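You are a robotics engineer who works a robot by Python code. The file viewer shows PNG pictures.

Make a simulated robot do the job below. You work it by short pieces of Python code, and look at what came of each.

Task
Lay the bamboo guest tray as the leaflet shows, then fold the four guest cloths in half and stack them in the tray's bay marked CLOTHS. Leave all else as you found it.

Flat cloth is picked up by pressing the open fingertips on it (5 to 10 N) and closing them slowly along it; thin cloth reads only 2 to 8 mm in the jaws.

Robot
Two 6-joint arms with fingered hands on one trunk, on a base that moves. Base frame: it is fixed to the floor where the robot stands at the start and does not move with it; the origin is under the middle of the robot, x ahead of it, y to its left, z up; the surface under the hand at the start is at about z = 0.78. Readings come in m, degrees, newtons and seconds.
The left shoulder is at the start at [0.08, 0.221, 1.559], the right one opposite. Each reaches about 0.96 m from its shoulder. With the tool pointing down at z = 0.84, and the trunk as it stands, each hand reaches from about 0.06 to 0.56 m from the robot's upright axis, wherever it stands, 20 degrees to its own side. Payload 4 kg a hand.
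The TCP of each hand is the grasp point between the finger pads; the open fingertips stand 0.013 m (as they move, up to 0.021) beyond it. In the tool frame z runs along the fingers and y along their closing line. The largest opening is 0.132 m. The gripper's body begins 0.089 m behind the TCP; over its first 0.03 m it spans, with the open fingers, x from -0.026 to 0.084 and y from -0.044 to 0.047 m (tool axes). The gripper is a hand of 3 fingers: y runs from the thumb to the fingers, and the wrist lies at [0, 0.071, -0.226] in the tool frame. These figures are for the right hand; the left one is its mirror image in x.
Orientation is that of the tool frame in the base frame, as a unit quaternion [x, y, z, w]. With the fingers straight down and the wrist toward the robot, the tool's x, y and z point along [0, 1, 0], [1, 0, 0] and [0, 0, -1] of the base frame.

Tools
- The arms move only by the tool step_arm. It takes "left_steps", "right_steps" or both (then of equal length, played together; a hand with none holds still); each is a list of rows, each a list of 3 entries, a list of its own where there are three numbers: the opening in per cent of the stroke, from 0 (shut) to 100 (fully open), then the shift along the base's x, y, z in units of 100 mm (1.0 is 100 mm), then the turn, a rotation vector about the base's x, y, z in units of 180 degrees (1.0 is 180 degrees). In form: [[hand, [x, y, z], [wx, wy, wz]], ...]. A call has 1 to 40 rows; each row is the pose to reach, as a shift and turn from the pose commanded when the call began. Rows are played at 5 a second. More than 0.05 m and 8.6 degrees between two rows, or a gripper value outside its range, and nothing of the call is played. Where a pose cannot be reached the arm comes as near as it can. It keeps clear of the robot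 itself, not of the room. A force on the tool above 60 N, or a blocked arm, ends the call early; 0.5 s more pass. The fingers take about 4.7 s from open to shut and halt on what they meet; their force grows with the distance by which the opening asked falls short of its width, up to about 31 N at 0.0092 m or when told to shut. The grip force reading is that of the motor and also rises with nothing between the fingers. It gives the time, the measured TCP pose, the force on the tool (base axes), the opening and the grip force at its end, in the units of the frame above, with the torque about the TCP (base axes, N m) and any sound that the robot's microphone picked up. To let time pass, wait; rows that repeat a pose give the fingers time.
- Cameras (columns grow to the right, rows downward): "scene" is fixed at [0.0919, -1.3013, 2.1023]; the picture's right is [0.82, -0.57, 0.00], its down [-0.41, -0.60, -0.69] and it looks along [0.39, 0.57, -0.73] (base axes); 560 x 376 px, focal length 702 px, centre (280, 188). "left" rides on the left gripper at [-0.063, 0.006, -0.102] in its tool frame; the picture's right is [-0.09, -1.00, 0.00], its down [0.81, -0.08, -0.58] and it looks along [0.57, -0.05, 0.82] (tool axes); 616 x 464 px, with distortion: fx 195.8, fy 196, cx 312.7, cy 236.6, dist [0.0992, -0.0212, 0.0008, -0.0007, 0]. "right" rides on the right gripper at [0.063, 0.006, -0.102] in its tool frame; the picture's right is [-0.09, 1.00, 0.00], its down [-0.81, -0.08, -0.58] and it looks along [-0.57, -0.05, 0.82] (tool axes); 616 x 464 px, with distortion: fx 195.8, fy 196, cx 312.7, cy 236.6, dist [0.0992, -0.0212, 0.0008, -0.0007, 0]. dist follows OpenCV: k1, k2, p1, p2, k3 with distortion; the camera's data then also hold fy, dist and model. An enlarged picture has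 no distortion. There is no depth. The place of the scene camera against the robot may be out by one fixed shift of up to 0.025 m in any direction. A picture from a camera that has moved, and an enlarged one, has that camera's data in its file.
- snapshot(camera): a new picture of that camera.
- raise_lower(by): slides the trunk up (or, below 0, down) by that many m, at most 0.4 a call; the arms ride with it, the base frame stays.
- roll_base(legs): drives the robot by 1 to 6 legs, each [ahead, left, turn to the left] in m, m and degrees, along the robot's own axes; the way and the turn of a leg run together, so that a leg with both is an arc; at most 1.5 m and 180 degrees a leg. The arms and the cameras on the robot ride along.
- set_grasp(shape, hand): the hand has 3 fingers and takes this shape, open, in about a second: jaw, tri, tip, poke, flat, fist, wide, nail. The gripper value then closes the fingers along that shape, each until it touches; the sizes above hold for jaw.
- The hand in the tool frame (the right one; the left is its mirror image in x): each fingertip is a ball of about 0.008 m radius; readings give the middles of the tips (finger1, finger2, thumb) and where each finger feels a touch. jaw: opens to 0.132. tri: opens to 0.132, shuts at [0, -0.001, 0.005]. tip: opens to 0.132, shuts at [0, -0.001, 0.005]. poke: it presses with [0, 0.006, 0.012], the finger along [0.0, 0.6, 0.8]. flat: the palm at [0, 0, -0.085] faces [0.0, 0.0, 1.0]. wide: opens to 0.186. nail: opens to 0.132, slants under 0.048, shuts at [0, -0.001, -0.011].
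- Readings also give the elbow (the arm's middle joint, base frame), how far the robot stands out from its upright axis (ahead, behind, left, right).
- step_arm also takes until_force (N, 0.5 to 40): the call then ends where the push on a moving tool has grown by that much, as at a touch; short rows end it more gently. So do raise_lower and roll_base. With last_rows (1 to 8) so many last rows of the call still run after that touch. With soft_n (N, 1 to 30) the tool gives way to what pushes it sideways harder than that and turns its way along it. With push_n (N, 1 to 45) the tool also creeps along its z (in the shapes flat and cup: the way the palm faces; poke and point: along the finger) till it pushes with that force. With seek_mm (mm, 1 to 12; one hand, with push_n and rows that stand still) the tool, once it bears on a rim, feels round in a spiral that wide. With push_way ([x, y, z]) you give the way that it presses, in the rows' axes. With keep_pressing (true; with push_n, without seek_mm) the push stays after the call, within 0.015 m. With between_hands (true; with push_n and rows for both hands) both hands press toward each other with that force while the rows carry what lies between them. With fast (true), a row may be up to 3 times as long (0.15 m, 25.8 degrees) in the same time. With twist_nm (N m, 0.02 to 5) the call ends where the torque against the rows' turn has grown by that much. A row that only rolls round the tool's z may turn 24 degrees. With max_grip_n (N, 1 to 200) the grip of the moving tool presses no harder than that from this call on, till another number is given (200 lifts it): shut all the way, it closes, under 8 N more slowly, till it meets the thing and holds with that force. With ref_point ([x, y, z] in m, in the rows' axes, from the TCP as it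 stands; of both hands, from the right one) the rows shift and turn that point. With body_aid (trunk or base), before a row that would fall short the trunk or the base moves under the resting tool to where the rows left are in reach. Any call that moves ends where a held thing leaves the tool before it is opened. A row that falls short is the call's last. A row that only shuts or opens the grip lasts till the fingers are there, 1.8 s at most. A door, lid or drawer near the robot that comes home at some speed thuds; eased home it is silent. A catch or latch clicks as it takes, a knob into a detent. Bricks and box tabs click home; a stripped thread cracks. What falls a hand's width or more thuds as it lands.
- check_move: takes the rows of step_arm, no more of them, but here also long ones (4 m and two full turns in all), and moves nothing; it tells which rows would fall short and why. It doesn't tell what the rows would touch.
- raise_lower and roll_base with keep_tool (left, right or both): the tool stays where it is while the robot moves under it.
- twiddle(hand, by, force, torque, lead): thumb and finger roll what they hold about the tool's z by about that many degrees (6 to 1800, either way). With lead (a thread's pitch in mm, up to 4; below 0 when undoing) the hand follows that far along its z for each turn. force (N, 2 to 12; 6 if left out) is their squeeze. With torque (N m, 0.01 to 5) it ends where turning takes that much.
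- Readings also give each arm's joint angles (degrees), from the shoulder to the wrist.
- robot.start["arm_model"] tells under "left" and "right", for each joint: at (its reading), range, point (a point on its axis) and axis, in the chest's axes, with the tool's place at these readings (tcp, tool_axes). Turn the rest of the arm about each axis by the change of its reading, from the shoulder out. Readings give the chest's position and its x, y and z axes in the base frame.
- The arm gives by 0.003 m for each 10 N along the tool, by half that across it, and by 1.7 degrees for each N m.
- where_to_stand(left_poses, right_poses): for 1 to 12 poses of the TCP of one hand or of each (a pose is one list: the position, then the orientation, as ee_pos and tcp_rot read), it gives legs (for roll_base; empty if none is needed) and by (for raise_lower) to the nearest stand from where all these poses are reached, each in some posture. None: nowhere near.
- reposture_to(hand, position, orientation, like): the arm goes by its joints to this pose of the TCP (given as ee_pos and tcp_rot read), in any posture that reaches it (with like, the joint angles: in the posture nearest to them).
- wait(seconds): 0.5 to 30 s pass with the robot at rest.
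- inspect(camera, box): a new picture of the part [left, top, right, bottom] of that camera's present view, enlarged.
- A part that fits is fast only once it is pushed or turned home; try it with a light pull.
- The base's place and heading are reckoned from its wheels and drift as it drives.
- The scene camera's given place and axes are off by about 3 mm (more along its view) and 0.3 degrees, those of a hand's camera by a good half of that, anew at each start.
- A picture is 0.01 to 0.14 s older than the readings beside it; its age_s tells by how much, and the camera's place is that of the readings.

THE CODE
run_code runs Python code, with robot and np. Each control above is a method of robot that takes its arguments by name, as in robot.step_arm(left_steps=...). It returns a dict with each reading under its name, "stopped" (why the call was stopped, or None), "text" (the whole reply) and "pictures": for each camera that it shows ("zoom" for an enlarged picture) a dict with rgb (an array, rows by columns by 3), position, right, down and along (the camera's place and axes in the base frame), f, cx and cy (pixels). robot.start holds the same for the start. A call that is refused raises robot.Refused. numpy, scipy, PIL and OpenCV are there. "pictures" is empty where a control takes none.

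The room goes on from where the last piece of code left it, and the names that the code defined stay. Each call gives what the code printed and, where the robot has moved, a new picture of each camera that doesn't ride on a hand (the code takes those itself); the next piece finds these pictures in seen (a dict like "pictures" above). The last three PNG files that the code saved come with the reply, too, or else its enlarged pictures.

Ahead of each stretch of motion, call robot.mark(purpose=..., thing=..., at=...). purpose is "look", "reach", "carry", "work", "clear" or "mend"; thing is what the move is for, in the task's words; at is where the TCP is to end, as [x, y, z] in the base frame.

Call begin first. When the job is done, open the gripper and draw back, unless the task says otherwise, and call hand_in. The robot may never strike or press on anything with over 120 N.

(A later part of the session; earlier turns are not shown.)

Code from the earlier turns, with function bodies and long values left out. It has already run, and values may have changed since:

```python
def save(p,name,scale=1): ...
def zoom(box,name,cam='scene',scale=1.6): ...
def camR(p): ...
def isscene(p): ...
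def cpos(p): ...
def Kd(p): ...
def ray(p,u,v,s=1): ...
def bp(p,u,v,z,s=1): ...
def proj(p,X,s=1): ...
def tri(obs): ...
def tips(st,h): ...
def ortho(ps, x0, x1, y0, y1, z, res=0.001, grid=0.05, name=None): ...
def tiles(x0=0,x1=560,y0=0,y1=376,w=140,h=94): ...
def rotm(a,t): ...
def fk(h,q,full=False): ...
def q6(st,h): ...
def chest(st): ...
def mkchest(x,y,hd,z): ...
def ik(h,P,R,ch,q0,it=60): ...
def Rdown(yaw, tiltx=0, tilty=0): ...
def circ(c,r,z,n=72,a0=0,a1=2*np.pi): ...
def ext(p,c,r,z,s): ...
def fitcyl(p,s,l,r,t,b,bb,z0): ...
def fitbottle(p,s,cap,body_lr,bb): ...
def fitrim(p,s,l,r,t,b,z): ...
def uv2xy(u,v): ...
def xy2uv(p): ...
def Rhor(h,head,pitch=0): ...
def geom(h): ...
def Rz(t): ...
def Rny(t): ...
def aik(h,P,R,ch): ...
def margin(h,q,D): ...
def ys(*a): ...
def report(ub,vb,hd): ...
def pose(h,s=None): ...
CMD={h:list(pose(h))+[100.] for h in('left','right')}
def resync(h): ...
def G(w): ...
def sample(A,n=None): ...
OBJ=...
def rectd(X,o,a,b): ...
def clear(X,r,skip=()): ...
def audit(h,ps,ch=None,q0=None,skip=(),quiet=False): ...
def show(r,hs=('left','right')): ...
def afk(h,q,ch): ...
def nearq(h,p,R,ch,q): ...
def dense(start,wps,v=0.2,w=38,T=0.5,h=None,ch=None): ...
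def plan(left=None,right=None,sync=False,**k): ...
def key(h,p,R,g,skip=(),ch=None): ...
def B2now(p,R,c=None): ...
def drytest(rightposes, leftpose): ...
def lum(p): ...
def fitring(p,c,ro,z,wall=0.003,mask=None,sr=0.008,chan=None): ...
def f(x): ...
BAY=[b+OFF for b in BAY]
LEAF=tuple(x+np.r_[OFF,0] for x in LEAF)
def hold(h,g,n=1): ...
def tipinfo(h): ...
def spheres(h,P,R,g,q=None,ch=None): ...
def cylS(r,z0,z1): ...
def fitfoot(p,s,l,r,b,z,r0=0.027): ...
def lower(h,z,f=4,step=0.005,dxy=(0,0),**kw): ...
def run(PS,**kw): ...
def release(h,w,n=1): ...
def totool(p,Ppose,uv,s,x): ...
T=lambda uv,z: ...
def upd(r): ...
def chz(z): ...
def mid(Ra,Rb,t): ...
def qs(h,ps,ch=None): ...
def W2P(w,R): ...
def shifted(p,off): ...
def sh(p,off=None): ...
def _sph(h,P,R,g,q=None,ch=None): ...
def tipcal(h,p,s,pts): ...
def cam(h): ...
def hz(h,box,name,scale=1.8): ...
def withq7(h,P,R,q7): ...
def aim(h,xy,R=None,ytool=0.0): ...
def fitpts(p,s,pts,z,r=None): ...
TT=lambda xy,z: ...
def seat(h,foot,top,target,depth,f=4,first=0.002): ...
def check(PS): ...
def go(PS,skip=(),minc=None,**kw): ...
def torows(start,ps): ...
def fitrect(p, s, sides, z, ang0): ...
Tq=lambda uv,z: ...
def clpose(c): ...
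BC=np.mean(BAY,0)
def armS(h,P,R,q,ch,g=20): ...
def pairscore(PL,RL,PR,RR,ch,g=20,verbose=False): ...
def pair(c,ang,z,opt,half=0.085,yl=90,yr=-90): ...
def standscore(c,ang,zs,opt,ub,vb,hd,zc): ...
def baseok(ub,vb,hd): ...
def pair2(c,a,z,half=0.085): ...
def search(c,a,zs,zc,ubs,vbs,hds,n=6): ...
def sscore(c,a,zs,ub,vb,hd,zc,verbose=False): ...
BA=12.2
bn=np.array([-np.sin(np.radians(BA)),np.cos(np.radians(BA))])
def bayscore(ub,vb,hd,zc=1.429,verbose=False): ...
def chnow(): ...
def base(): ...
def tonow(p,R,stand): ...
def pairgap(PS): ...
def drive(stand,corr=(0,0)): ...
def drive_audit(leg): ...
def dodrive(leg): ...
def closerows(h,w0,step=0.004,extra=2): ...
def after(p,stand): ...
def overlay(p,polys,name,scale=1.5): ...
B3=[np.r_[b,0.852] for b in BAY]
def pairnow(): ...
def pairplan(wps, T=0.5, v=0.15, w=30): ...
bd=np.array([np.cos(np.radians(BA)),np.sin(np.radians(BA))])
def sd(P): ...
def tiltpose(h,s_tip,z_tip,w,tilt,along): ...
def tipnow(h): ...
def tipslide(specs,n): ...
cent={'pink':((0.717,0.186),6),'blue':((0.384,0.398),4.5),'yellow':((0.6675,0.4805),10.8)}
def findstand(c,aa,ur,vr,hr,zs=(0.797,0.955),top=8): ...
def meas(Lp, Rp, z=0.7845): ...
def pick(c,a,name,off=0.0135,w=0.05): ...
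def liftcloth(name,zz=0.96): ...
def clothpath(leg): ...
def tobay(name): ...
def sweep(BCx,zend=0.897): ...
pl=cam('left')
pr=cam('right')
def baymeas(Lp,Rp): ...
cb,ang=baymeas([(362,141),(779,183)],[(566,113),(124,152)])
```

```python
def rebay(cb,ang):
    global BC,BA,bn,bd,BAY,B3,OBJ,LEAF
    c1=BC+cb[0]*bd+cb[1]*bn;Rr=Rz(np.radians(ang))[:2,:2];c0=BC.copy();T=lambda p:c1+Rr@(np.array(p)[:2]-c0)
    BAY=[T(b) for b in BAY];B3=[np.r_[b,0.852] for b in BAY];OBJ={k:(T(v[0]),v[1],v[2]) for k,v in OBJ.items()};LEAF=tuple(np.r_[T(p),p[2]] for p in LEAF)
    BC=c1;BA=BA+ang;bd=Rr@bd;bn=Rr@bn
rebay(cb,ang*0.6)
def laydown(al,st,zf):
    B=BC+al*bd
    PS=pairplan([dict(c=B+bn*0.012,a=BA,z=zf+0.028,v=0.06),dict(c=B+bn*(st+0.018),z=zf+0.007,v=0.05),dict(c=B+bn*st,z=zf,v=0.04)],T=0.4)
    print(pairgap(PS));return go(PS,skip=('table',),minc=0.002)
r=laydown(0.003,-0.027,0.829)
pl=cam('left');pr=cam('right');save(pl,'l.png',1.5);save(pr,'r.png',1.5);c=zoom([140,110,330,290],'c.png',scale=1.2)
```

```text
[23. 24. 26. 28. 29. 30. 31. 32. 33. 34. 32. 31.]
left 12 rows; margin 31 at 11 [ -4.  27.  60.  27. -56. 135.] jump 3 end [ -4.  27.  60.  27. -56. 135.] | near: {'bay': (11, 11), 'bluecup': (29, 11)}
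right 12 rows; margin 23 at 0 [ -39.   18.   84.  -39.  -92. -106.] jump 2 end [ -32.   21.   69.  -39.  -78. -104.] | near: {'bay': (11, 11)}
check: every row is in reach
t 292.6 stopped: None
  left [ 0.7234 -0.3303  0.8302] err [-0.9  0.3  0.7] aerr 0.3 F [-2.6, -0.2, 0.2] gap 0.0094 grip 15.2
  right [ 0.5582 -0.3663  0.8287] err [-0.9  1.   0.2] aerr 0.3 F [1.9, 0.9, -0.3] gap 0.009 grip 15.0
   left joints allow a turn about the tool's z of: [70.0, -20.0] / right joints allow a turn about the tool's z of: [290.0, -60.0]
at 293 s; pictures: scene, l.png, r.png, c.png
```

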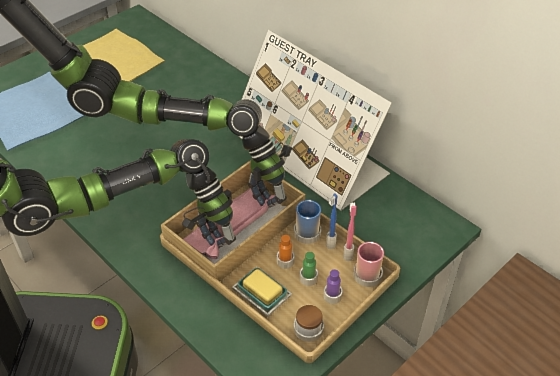

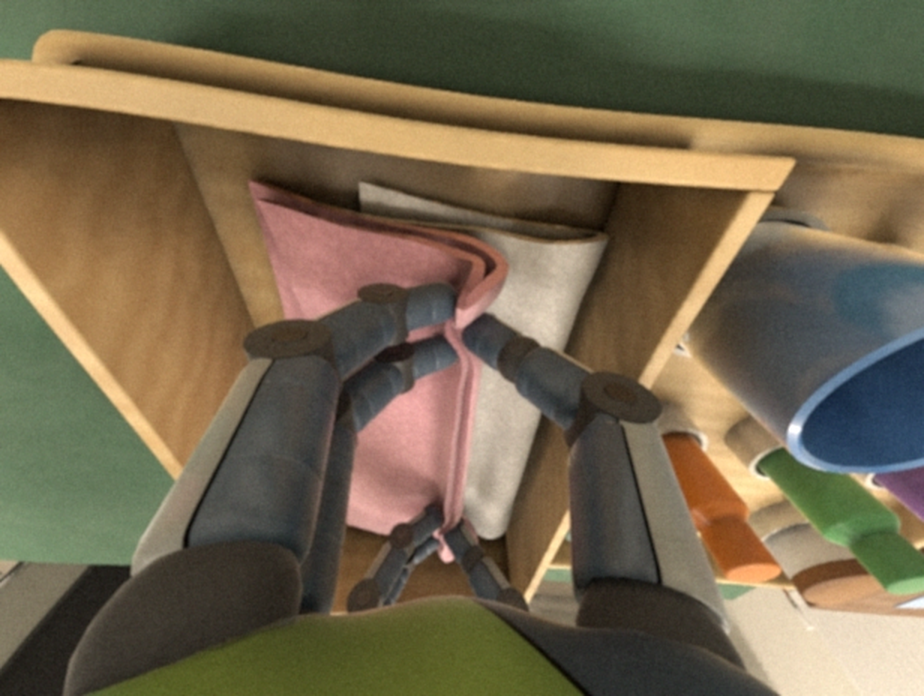

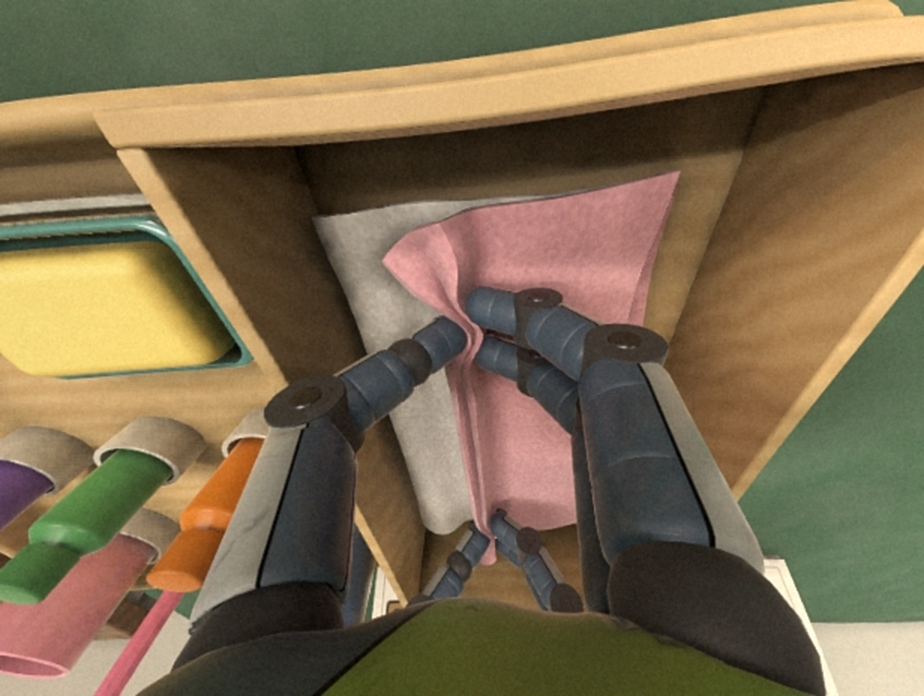

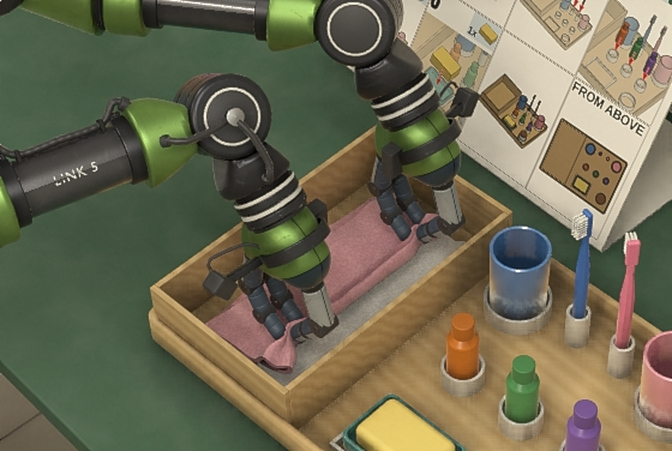

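```python
def letgo(name,al,st,zf):
    B=BC+al*bd
    robot.mark(purpose='clear',thing=name,at=[float(x) for x in pair2(B-0.01*bn,BA,0.915)[2]])
    PS=pairplan([dict(g=G(0.018),c=B+bn*(st-0.002),z=zf+0.002,t=0.6),dict(g=G(0.03),c=B+bn*(st-0.005),z=zf+0.012,t=0.6),dict(g=G(0.038),c=B+bn*(st-0.005),z=zf+0.04,v=0.06),dict(g=G(0.048),c=B-bn*0.005,z=0.915,v=0.1)],T=0.3)
    print(pairgap(PS));return go(PS,skip=('table',),minc=0.001)
r=letgo('pink guest cloth',0.003,-0.027,0.829)
pl=cam('left');pr=cam('right');save(pl,'l.png',1.5);save(pr,'r.png',1.5);c=zoom([140,110,330,290],'c.png',scale=1.2)
```

```text
[31. 31. 31. 31. 32. 32. 34. 34. 33. 30. 28. 25. 24.]
left 13 rows; margin 30 at 12 [ -3.  23.  80.  24. -71. 142.] jump 5 end [ -3.  23.  80.  24. -71. 142.] | near: {'bay': (5, 5), 'bluecup': (21, 5)}
right 13 rows; margin 24 at 12 [ -35.   20.   85.  -38.  -91. -111.] jump 3 end [ -35.   20.   85.  -38.  -91. -111.] | near: {'bay': (5, 5)}
check: every row is in reach
t 296.2 stopped: None
  left [ 0.7186 -0.3079  0.9158] err [-0.9  1.2  0.3] aerr 0.3 F [-0.4, -0.4, 0.0] gap 0.0472 grip 0.0
  right [ 0.5539 -0.3453  0.915 ] err [-0.4  0.5  0.5] aerr 0.3 F [0.3, -0.2, -0.4] gap 0.0458 grip 0.1
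   left joints allow a turn about the tool's z of: [90.0, -20.0] / right joints allow a turn about the tool's z of: [40.0, -60.0]
at 296 s; pictures: scene, l.png, r.png, c.png
```

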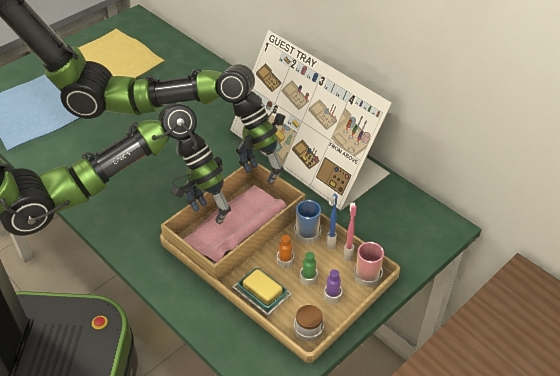

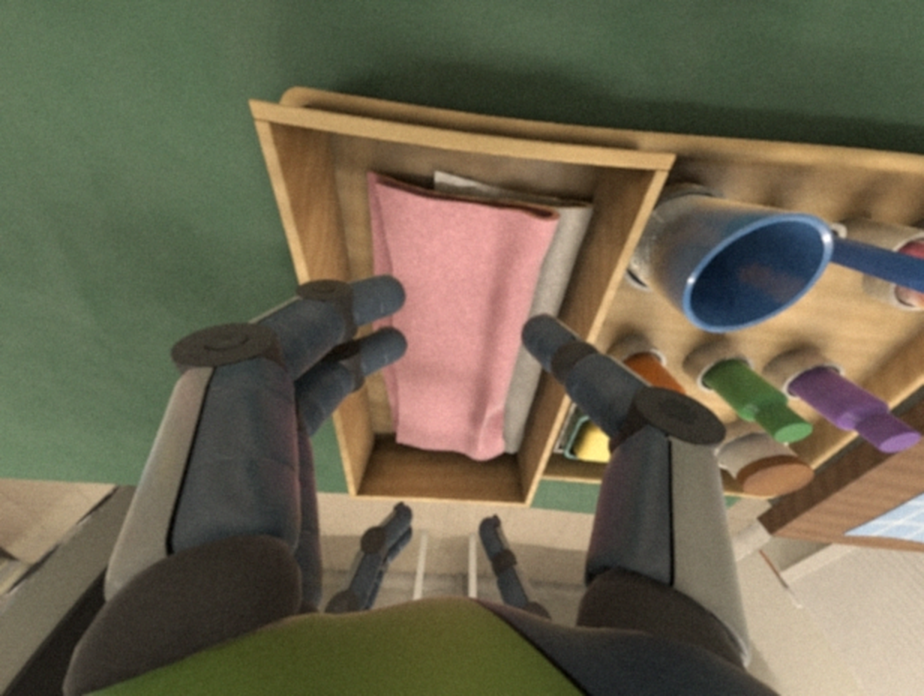

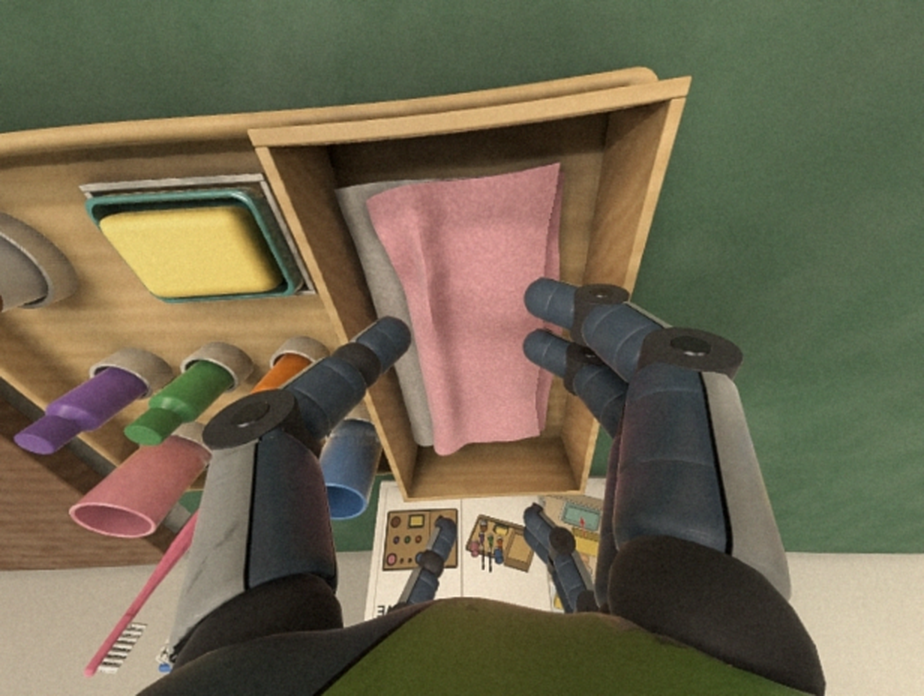

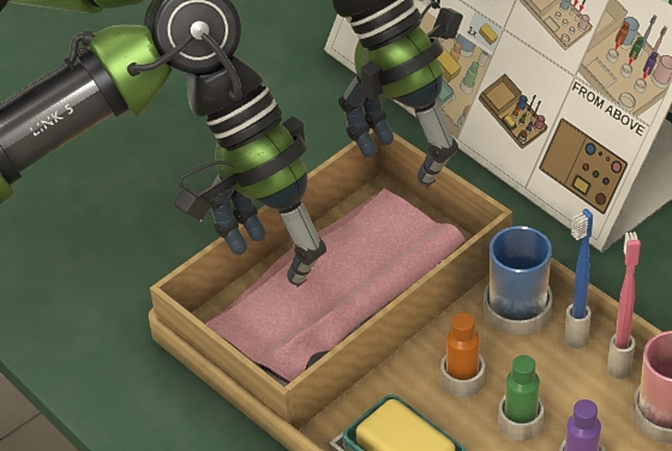

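```python
print('pink top far',sd(bp(pl,373,180,0.803,1.5)),'bot far',sd(bp(pl,367,171,0.799,1.5)),'fold far',sd(bp(pl,559,215,0.81,1.5)),'near',sd(bp(pr,560,162,0.803,1.5)),'fold near',sd(bp(pr,367,203,0.81,1.5)))
print('white',sd(bp(pl,434,171,0.792,1.5)),sd(bp(pl,593,204,0.797,1.5)),sd(bp(pr,334,189,0.797,1.5)))
a=hz('left',[230,90,420,230],'a.png',scale=1.3);b_=hz('right',[200,80,400,230],'b.png',scale=1.3);d_=hz('left',[245,240,365,330],'c.png',scale=1.2)
```

```text
pink top far [0.1258 0.0584] bot far [0.1296 0.0625] fold far [ 0.1185 -0.0589] near [-0.1269  0.0548] fold near [-0.1177 -0.0634]
white [0.1335 0.0223] [ 0.1243 -0.0829] [-0.125  -0.0857]
at 296 s; pictures: a.png, b.png, c.png
```

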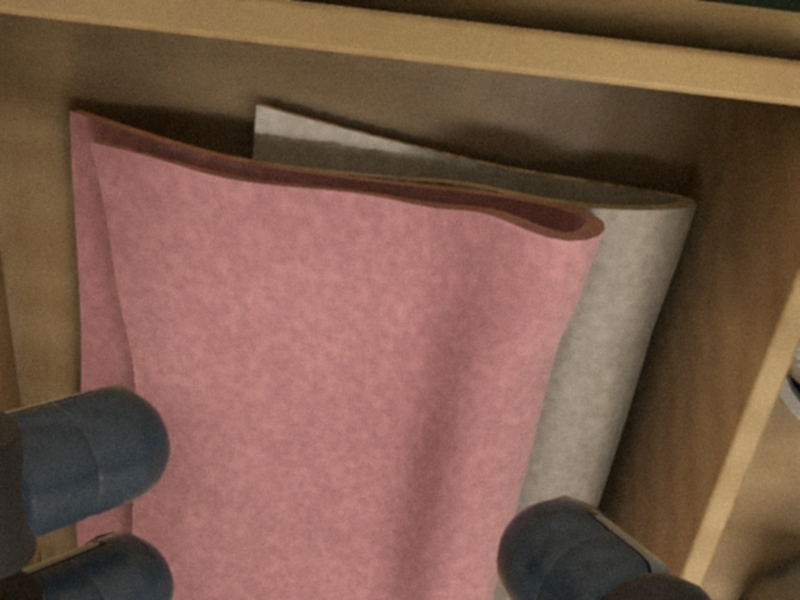

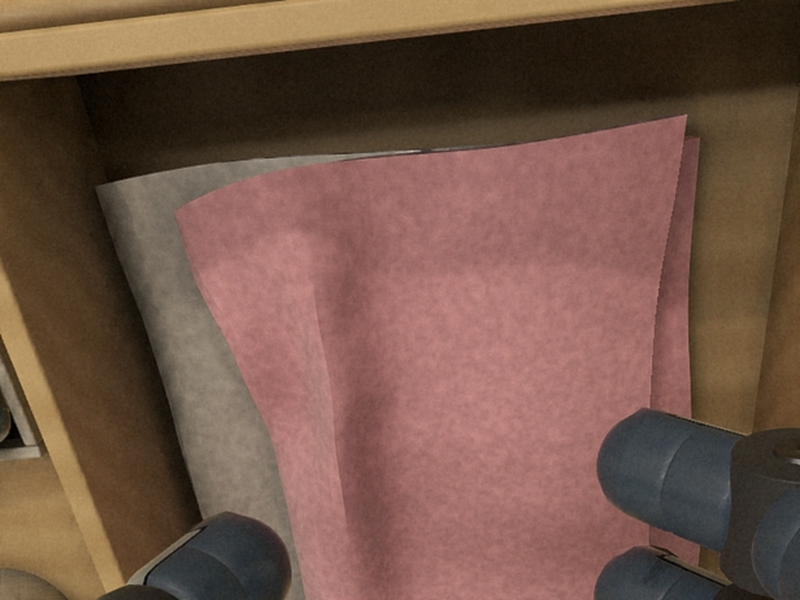

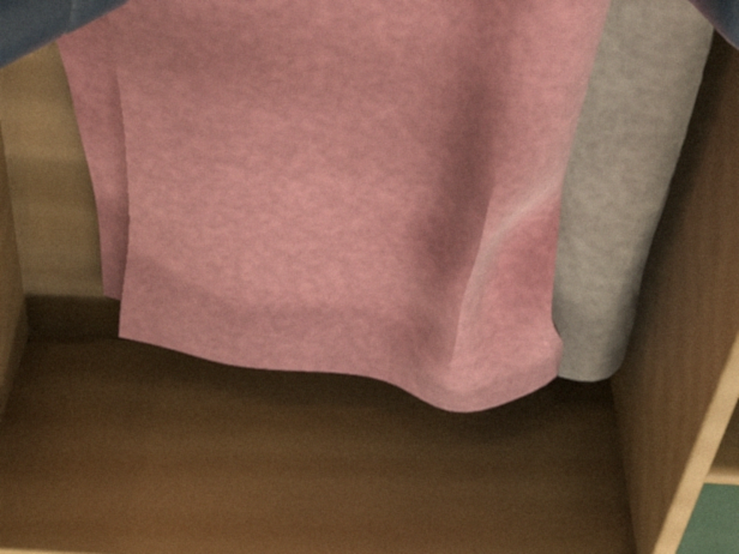

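```python
cB=np.array(cent['blue'][0])+[-0.003,0.003];nB=np.array([np.cos(np.radians(4.5)),np.sin(np.radians(4.5))])
res=findstand(cB-0.011*nB,94.5,np.arange(-0.05,0.16,0.025),np.arange(-0.1,0.2,0.025),range(-25,31,5),top=5)
good=[(round(float(np.hypot(u-0.1,v+0.04)+abs(h+38)/200),2),s,u,v,h) for s,u,v,h in res if s>=15];good.sort();print(good[:15])
```

```text
[(24.8, 0.0, -0.0, 15), (24.1, 0.0, 0.025, 10), (23.7, 0.0, -0.025, 20), (23.6, -0.025, -0.025, 25), (23.0, -0.025, -0.05, 30)]
[(0.29, 15.0, 0.05, 0.05, 0), (0.29, 16.6, 0.0, 0.075, -10), (0.3, 15.2, 0.05, 0.025, 5), (0.3, 15.9, -0.025, 0.1, -15), (0.3, 18.5, 0.0, 0.05, -5), (0.31, 15.3, 0.075, -0.0, 15), (0.31, 16.0, 0.0, 0.025, 0), (0.31, 16.1, 0.075, 0.025, 10), (0.31, 17.7, 0.025, 0.05, 0), (0.31, 20.9, 0.025, 0.025, 5), (0.32, 15.0, -0.025, 0.125, -15), (0.32, 16.2, 0.05, 0.05, 5), (0.32, 17.5, 0.0, 0.075, -5), (0.32, 19.7, 0.05, 0.025, 10), (0.32, 20.6, 0.0, 0.05, 0)]
at 296 s; pictures: none, as the robot has not moved
```

```python
def tocloth(c,a,ST,name,off=0.011):
    n=np.array([np.cos(np.radians(a)),np.sin(np.radians(a))]);cc=c-off*n
    A_=pair2(cc,a+90,0.925);LN=tonow(A_[0],A_[1],ST);RN=tonow(A_[2],A_[3],ST)
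    robot.mark(purpose='reach',thing=name,at=[float(x) for x in pair2(cc,a+90,0.80)[2]])
    d=LN[0]-RN[0]
    PS=pairplan([dict(c=(LN[0]+RN[0])[:2]/2,a=np.degrees(np.arctan2(d[1],d[0])),z=0.925,g=G(0.05),v=0.2,w=35)]);print(pairgap(PS))
    r=go(PS,minc=0.015);assert not r['stopped']
    leg=drive(ST);m=drive_audit(leg);assert m>0.02
    r=dodrive(leg);show(r);return r
r=tocloth(cB,4.5,(0.025,0.025,5),'blue guest cloth')
pl=cam('left');pr=cam('right');save(pl,'l.png',1.5);save(pr,'r.png',1.5)
```

```text
[24. 24. 24. 24. 24. 24. 25. 26. 26. 25. 24.]
left 11 rows; margin 24 at 4 [ 12.   5. 107.  22. -77. 148.] jump 7 end [ 41. -10. 123.  26. -82. 142.] | near: {}
right 11 rows; margin 24 at 0 [ -35.   20.   85.  -38.  -91. -112.] jump 4 end [ -64.   23.   81.  -36.  -86. -119.] | near: {}
check: every row is in reach
t 298.8 stopped: None
  left [0.6651 0.0751 0.9258] err [-0.5  0.7  0.3] aerr 0.4 F [-0.7, -1.0, 0.4] gap 0.0492 grip 0.1
  right [ 0.5603 -0.0573  0.9245] err [-0.2  0.9 -0. ] aerr 0.2 F [0.7, -0.1, 0.0] gap 0.0482 grip 0.0
   left joints allow a turn about the tool's z of: [50.0, -20.0] / right joints allow a turn about the tool's z of: [50.0, -50.0]
drive [-0.098  0.029 42.9  ] {}
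base [0.0247 0.0307 4.8   ] [0.0295 0.0261] stopped None t 301.3
t 301.3 stopped: None
  left [0.3639 0.4844 0.9255] err [0. 0. 0.] aerr 0.0 F [0.2, -0.8, -0.1] gap 0.0492 grip 0.2
  right [0.3775 0.3153 0.9245] err [0. 0. 0.] aerr 0.0 F [0.1, 0.3, -0.3] gap 0.0482 grip 0.1
at 301 s; pictures: scene, l.png, r.png
```

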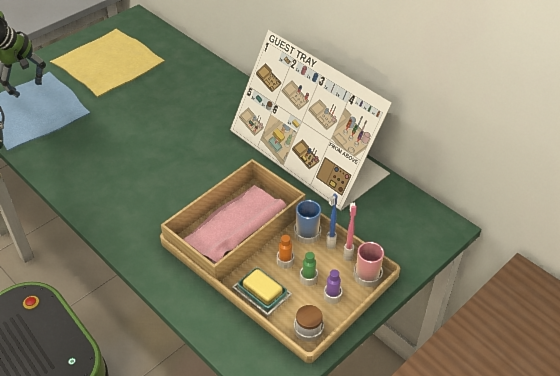

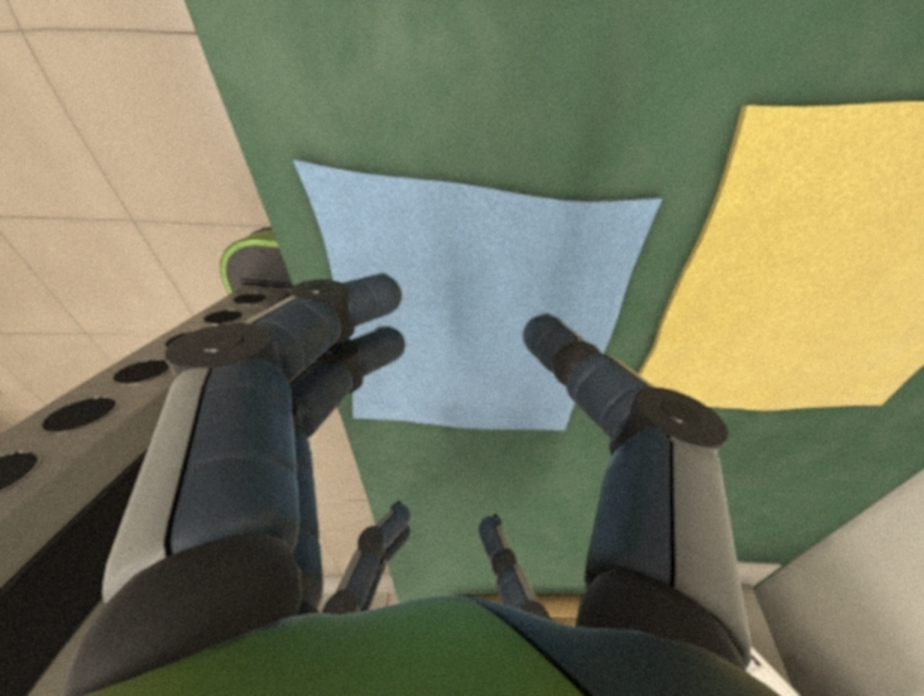

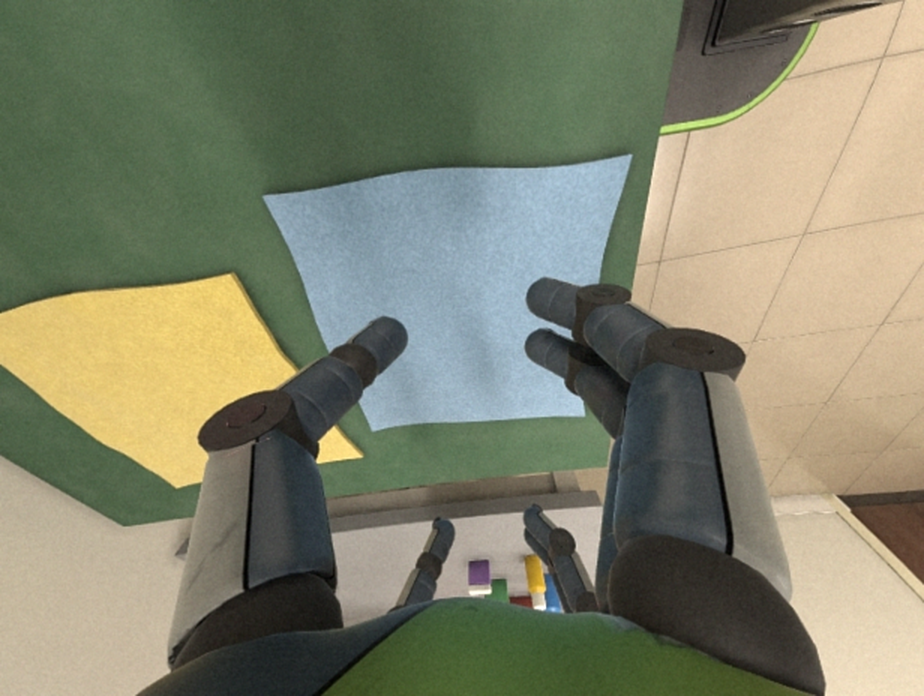

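```python
cB,aB,cs=meas([(662,198),(565,430),(353,418),(293,160)],[(371,430),(263,196),(632,154),(584,416)])
assert abs(aB-4.5)<2.5 and np.linalg.norm(cB-[0.381,0.401])<0.015
r=pick(cB,aB,'blue guest cloth',off=0.0115)
pl=cam('left');pr=cam('right');save(pl,'l.png',1.5);save(pr,'r.png',1.5)
```

```text
0 [[0.4963, 0.5364], [0.4983, 0.5343]]
1 [[0.5177, 0.2896], [0.5204, 0.2859]]
2 [[0.2663, 0.2682], [0.2692, 0.2642]]
3 [[0.2428, 0.5153], [0.2456, 0.5132]]
centre [0.3821 0.4009] angle 5.03 sides [0.2485 0.2522 0.2491 0.254 ]
[25. 26. 24. 23. 23. 23. 23. 23. 23.]
left 9 rows; margin 25 at 0 [ 41. -10. 122.  26. -81. 141.] jump 4 end [ 41. -12. 104.  29. -62. 132.] | near: {}
right 9 rows; margin 30 at 8 [ -64.   24.   59.  -39.  -68. -106.] jump 4 end [ -64.   24.   59.  -39.  -68. -106.] | near: {}
check: every row is in reach
t 303.5 stopped: None
  left [0.3625 0.4847 0.8003] err [-0.7  0.2  0.3] aerr 0.2 F [0.3, -0.8, 0.3] gap 0.0492 grip 0.1
  right [0.3773 0.3148 0.8002] err [-0.8 -0.4  0.2] aerr 0.3 F [0.3, 0.2, 0.3] gap 0.0482 grip 0.1
   left joints allow a turn about the tool's z of: [80.0, -30.0] / right joints allow a turn about the tool's z of: [60.0, -50.0]
t 309.9 stopped: None
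  left [0.3611 0.4842 0.7952] err [-2.1 -0.3 -4.8] aerr 0.2 F [-2.3, -2.7, 8.1] gap 0.012 grip 15.1
  right [0.3759 0.3162 0.7944] err [-2.2  1.  -5.6] aerr 0.4 F [-3.5, 0.4, 7.3] gap 0.0142 grip 15.1
   left_mean force: [-1.31, -0.63, 6.11] / right_mean force: [-1.14, -0.31, 6.09] / left joints allow a turn about the tool's z of: [90.0, -30.0] / right joints allow a turn about the tool's z of: [50.0, -50.0]
left offset -0.0136
right offset -0.0136
at 310 s; pictures: scene, l.png, r.png
```

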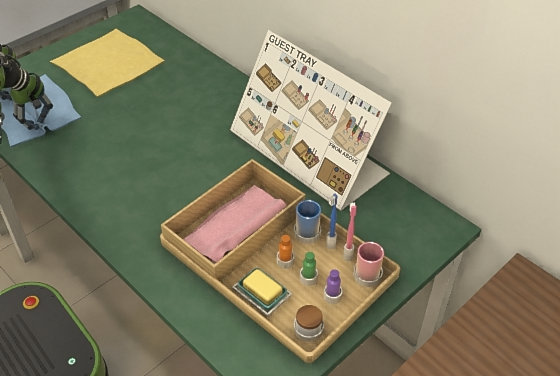

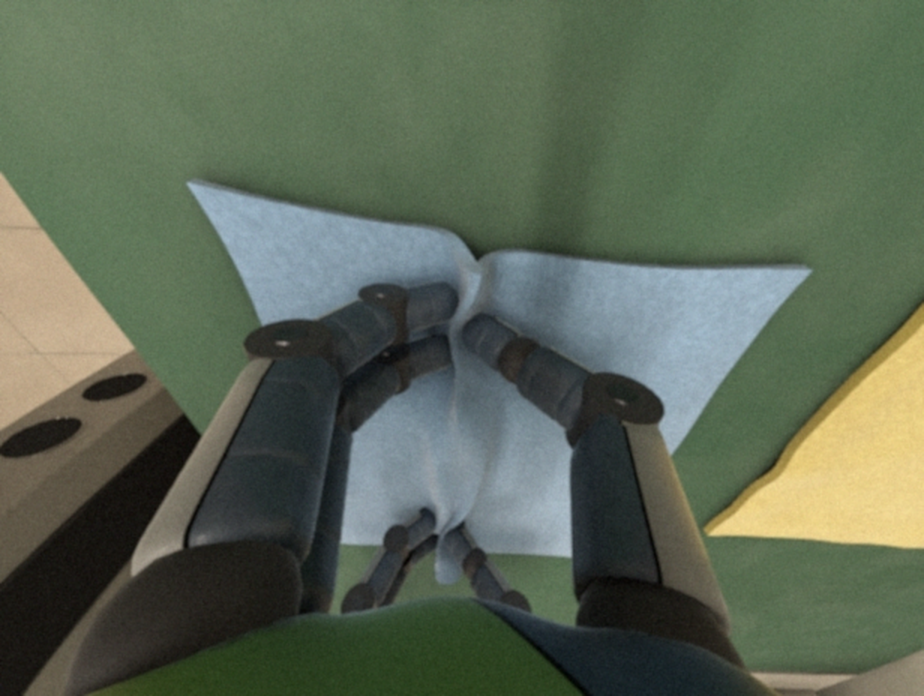

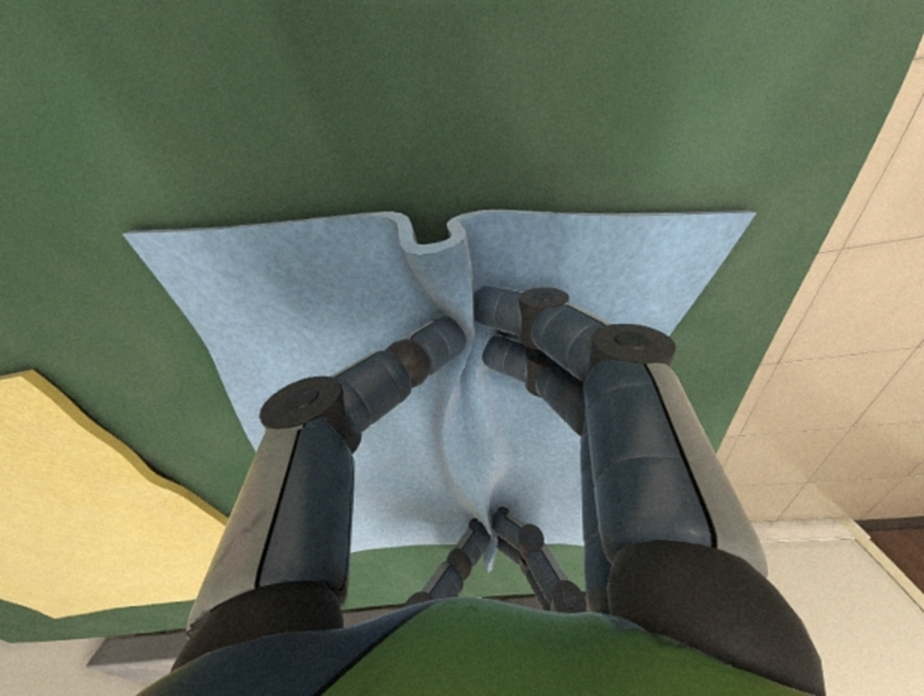

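```python
for nm,p,pts in(('L',pl,[(812,270),(186,182)]),('R',pr,[(123,235),(756,212)])):
    print(nm,[np.round((bp(p,u,v,0.7845,1.5)[:2]-pose('left' if nm=='L' else 'right')[0][:2])@Rz(np.radians(aB))[:2,:2],4) for u,v in pts])
r=liftcloth('blue guest cloth')
pl=cam('left');pr=cam('right');save(pl,'l.png',1.5);save(pr,'r.png',1.5)
```

```text
L [array([0.1255, 0.0336]), array([-0.0904,  0.0429])]
R [array([ 0.112, -0.044]), array([-0.0986, -0.0327])]
[24. 24. 24. 23. 23. 24. 24. 25. 25. 26. 24. 22. 20. 20.]
left 14 rows; margin 20 at 13 [ 41.  -8. 127.  25. -87. 145.] jump 3 end [ 41.  -8. 127.  25. -87. 145.] | near: {}
right 14 rows; margin 26 at 13 [ -64.   24.   85.  -35.  -89. -122.] jump 3 end [ -64.   24.   85.  -35.  -89. -122.] | near: {}
check: every row is in reach
t 313.1 stopped: None
  left [0.3626 0.4846 0.9567] err [ 1.5  0.4 -3.7] aerr 0.0 F [0.5, -2.4, -0.5] gap 0.0068 grip 15.2
  right [0.3774 0.3158 0.9561] err [ 1.5 -0.4 -3.5] aerr 0.2 F [0.0, 1.5, -0.4] gap 0.0114 grip 14.7
   left joints allow a turn about the tool's z of: [50.0, -20.0] / right joints allow a turn about the tool's z of: [40.0, -50.0]
at 314 s; pictures: scene, l.png, r.png
```

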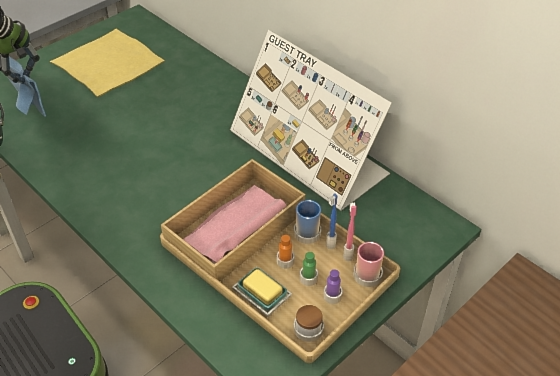

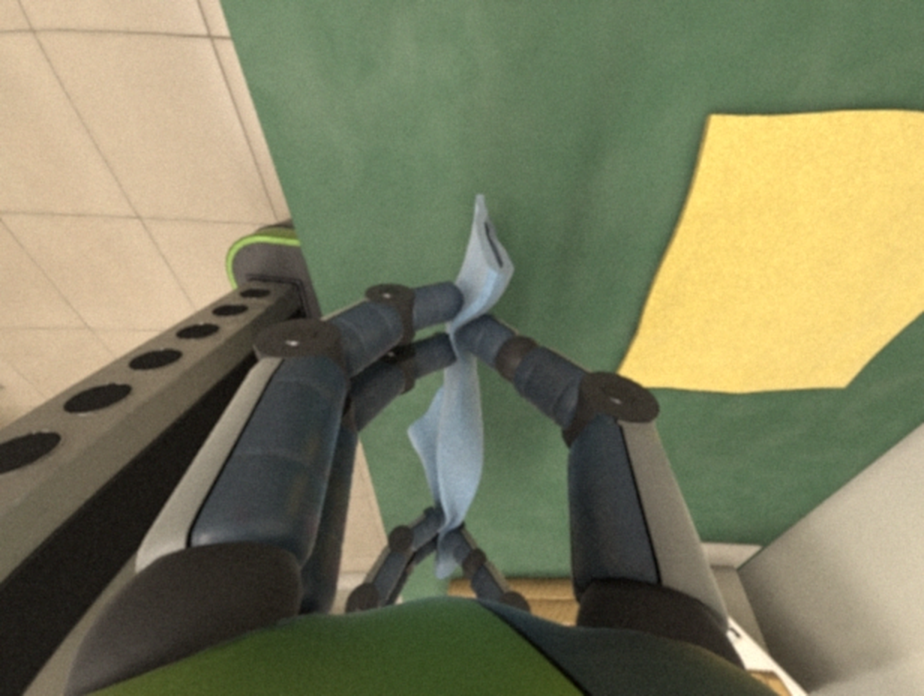

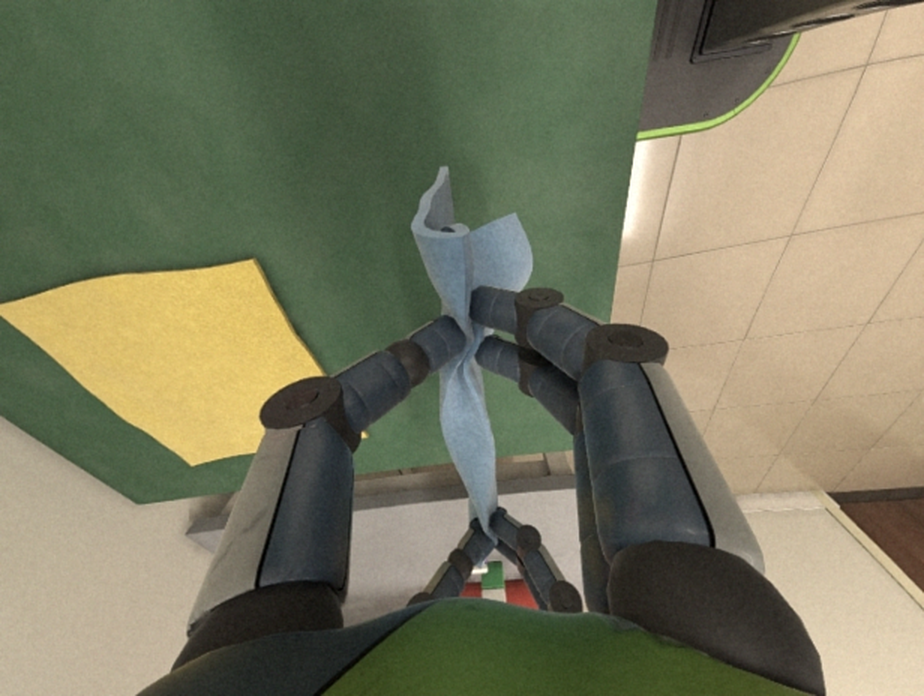

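```python
a=hz('left',[250,110,390,330],'a.png',scale=1.3);b_=hz('right',[250,90,390,330],'b.png',scale=1.3);c=zoom([0,45,80,130],'c.png',scale=1.4)
X,e=tri([(pr,516,213,1.5),(pl,408,429,1.5)]);print(X,e,(X[:2]-pose('right')[0][:2])@Rz(np.radians(aB))[:2,:2])
```

```text
[0.3392 0.2913 0.8411] [0.0058992664877160995, 0.005899266487716145] [-0.0402 -0.0211]
at 314 s; pictures: a.png, b.png, c.png
```

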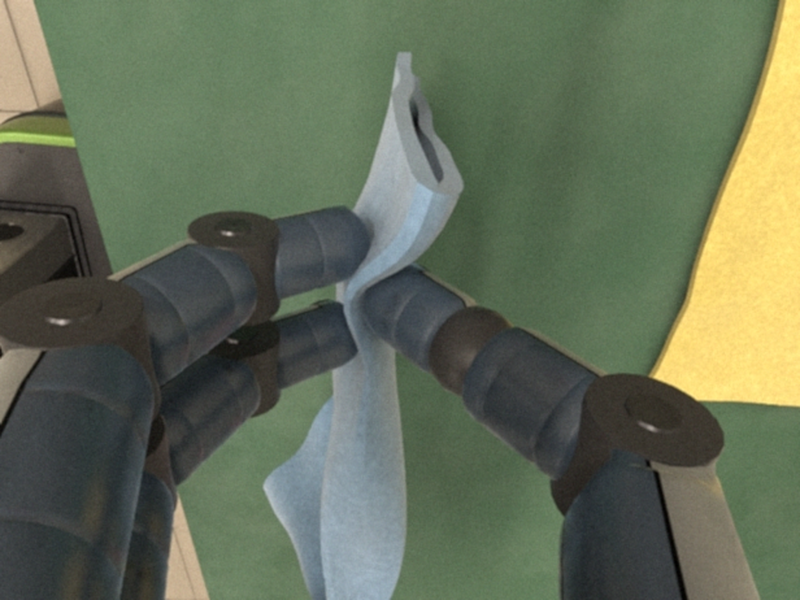

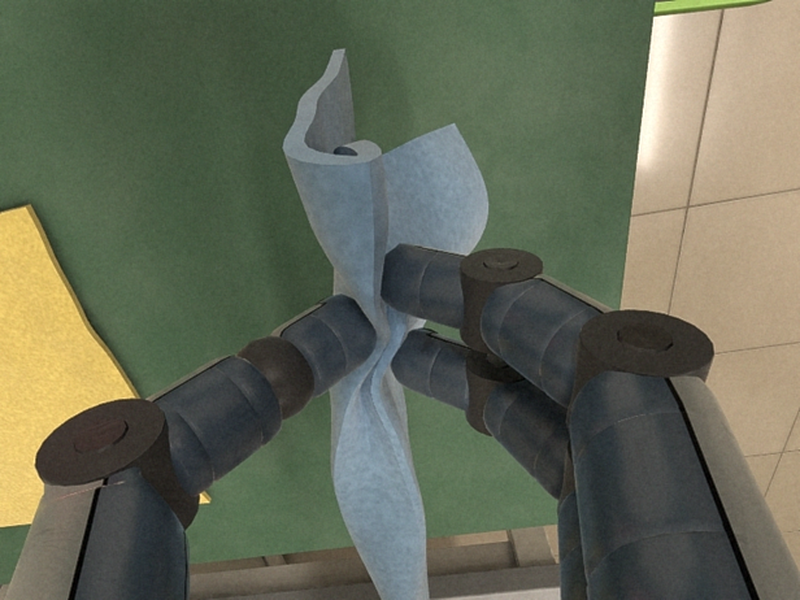

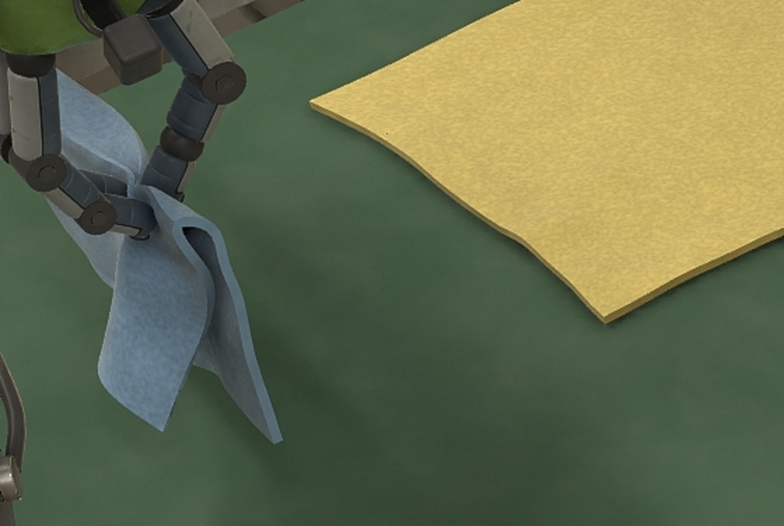

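```python
r=tobay('blue guest cloth')
b_=hz('right',[0,0,320,250],'b.png',scale=1.5);overlay(b_,[B3],'b.png',1.5)
a=hz('left',[300,215,580,425],'a.png',scale=1.5);overlay(a,[B3],'a.png',1.5)
```

```text
drive [  0.095  -0.029 -42.8  ] {}
[[[-0.08, 0.89], [-0.12, 0.64]], [[-0.04, 0.84], [-0.09, 0.59]], [[0.01, 0.79], [-0.07, 0.55]], [[0.04, 0.74], [-0.06, 0.5]], [[0.08, 0.68], [-0.05, 0.45]], [[0.1, 0.62], [-0.04, 0.4]], [[0.13, 0.55], [-0.04, 0.35]], [[0.14, 0.48], [-0.04, 0.3]], [[0.15, 0.42], [-0.05, 0.25]]]
base [  0.1012  -0.0252 -37.9   ] [ 0.0955 -0.0419] stopped None t 317.3
t 317.3 stopped: None
  left [0.6617 0.0775 0.9568] err [0. 0. 0.] aerr 0.0 F [-1.4, -2.1, -0.1] gap 0.0068 grip 15.4
  right [ 0.5574 -0.0555  0.9559] err [0. 0. 0.] aerr 0.0 F [1.8, 1.7, -0.2] gap 0.01 grip 15.2
at 318 s; pictures: scene, b.png, a.png
```

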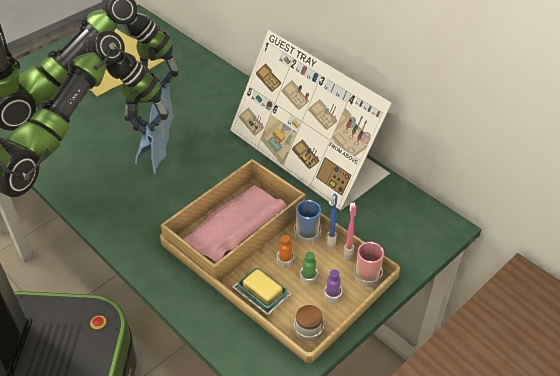

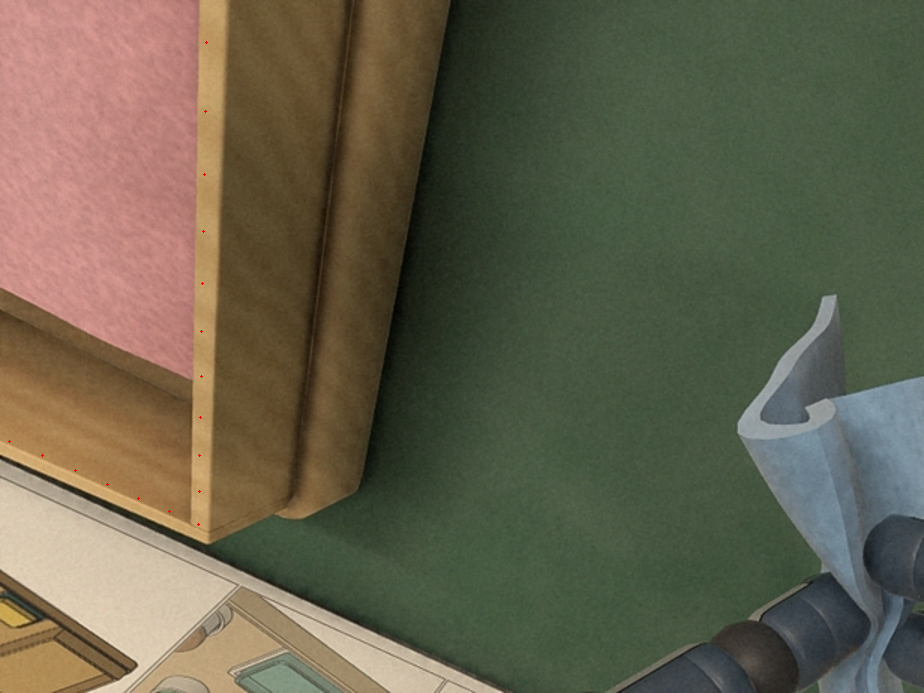

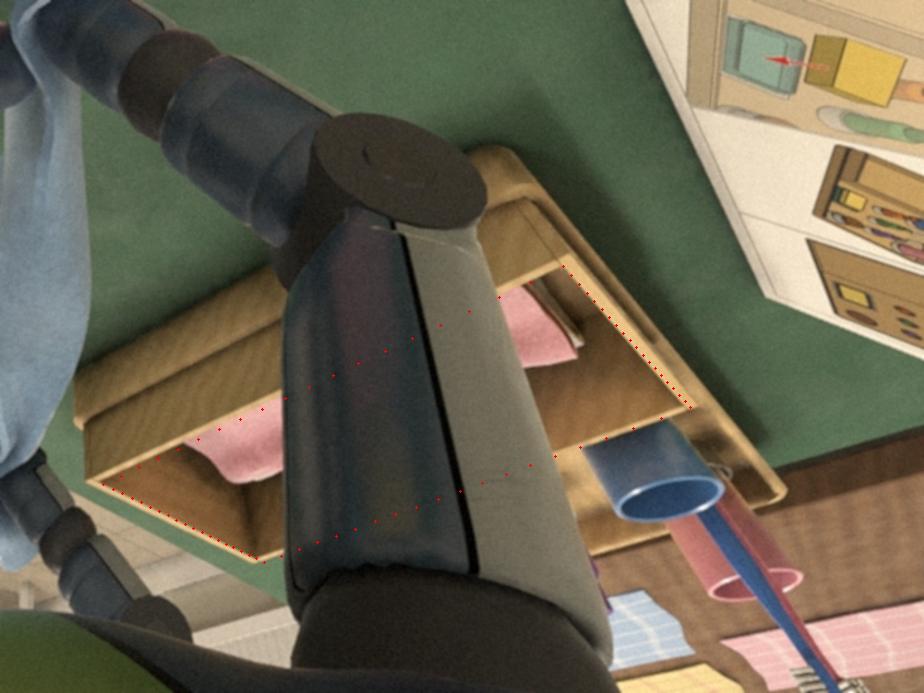

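```python
BCx=BC+0.002*bd
PS=pairplan([dict(c=BCx+bn*0.16,a=BA+2,z=0.934,v=0.18),dict(c=BCx+bn*0.10,a=BA,z=0.92,v=0.1),dict(c=BCx+bn*0.035,z=0.898,v=0.07)])
print(pairgap(PS));r=go(PS,skip=('table',),minc=0.01)
pl=cam('left');pr=cam('right');save(pl,'l.png',1.5);save(pr,'r.png',1.5);c=zoom([150,140,280,240],'c.png',scale=1.4)
```

```text
[21. 22. 21. 19. 16. 14. 12. 12. 13. 14. 16. 17. 19. 21. 22. 23. 23.]
left 17 rows; margin 21 at 0 [ 40.  -8. 126.  25. -86. 144.] jump 5 end [  0.  18.  85.  25. -71. 139.] | near: {}
right 17 rows; margin 12 at 7 [ -52.   17.   91.  -41. -103. -103.] jump 3 end [ -38.   19.   84.  -39.  -92. -107.] | near: {}
check: every row is in reach
t 322.4 stopped: None
  left [ 0.709  -0.2699  0.8985] err [-0.7  0.4  0.1] aerr 0.1 F [-2.6, -0.9, -0.1] gap 0.0068 grip 15.6
  right [ 0.5444 -0.3068  0.8975] err [-0.4  0.2 -0. ] aerr 0.4 F [2.7, 1.0, -0.2] gap 0.0076 grip 14.6
   left joints allow a turn about the tool's z of: [80.0, -20.0] / right joints allow a turn about the tool's z of: [40.0, -60.0]
at 323 s; pictures: scene, l.png, r.png, c.png
```

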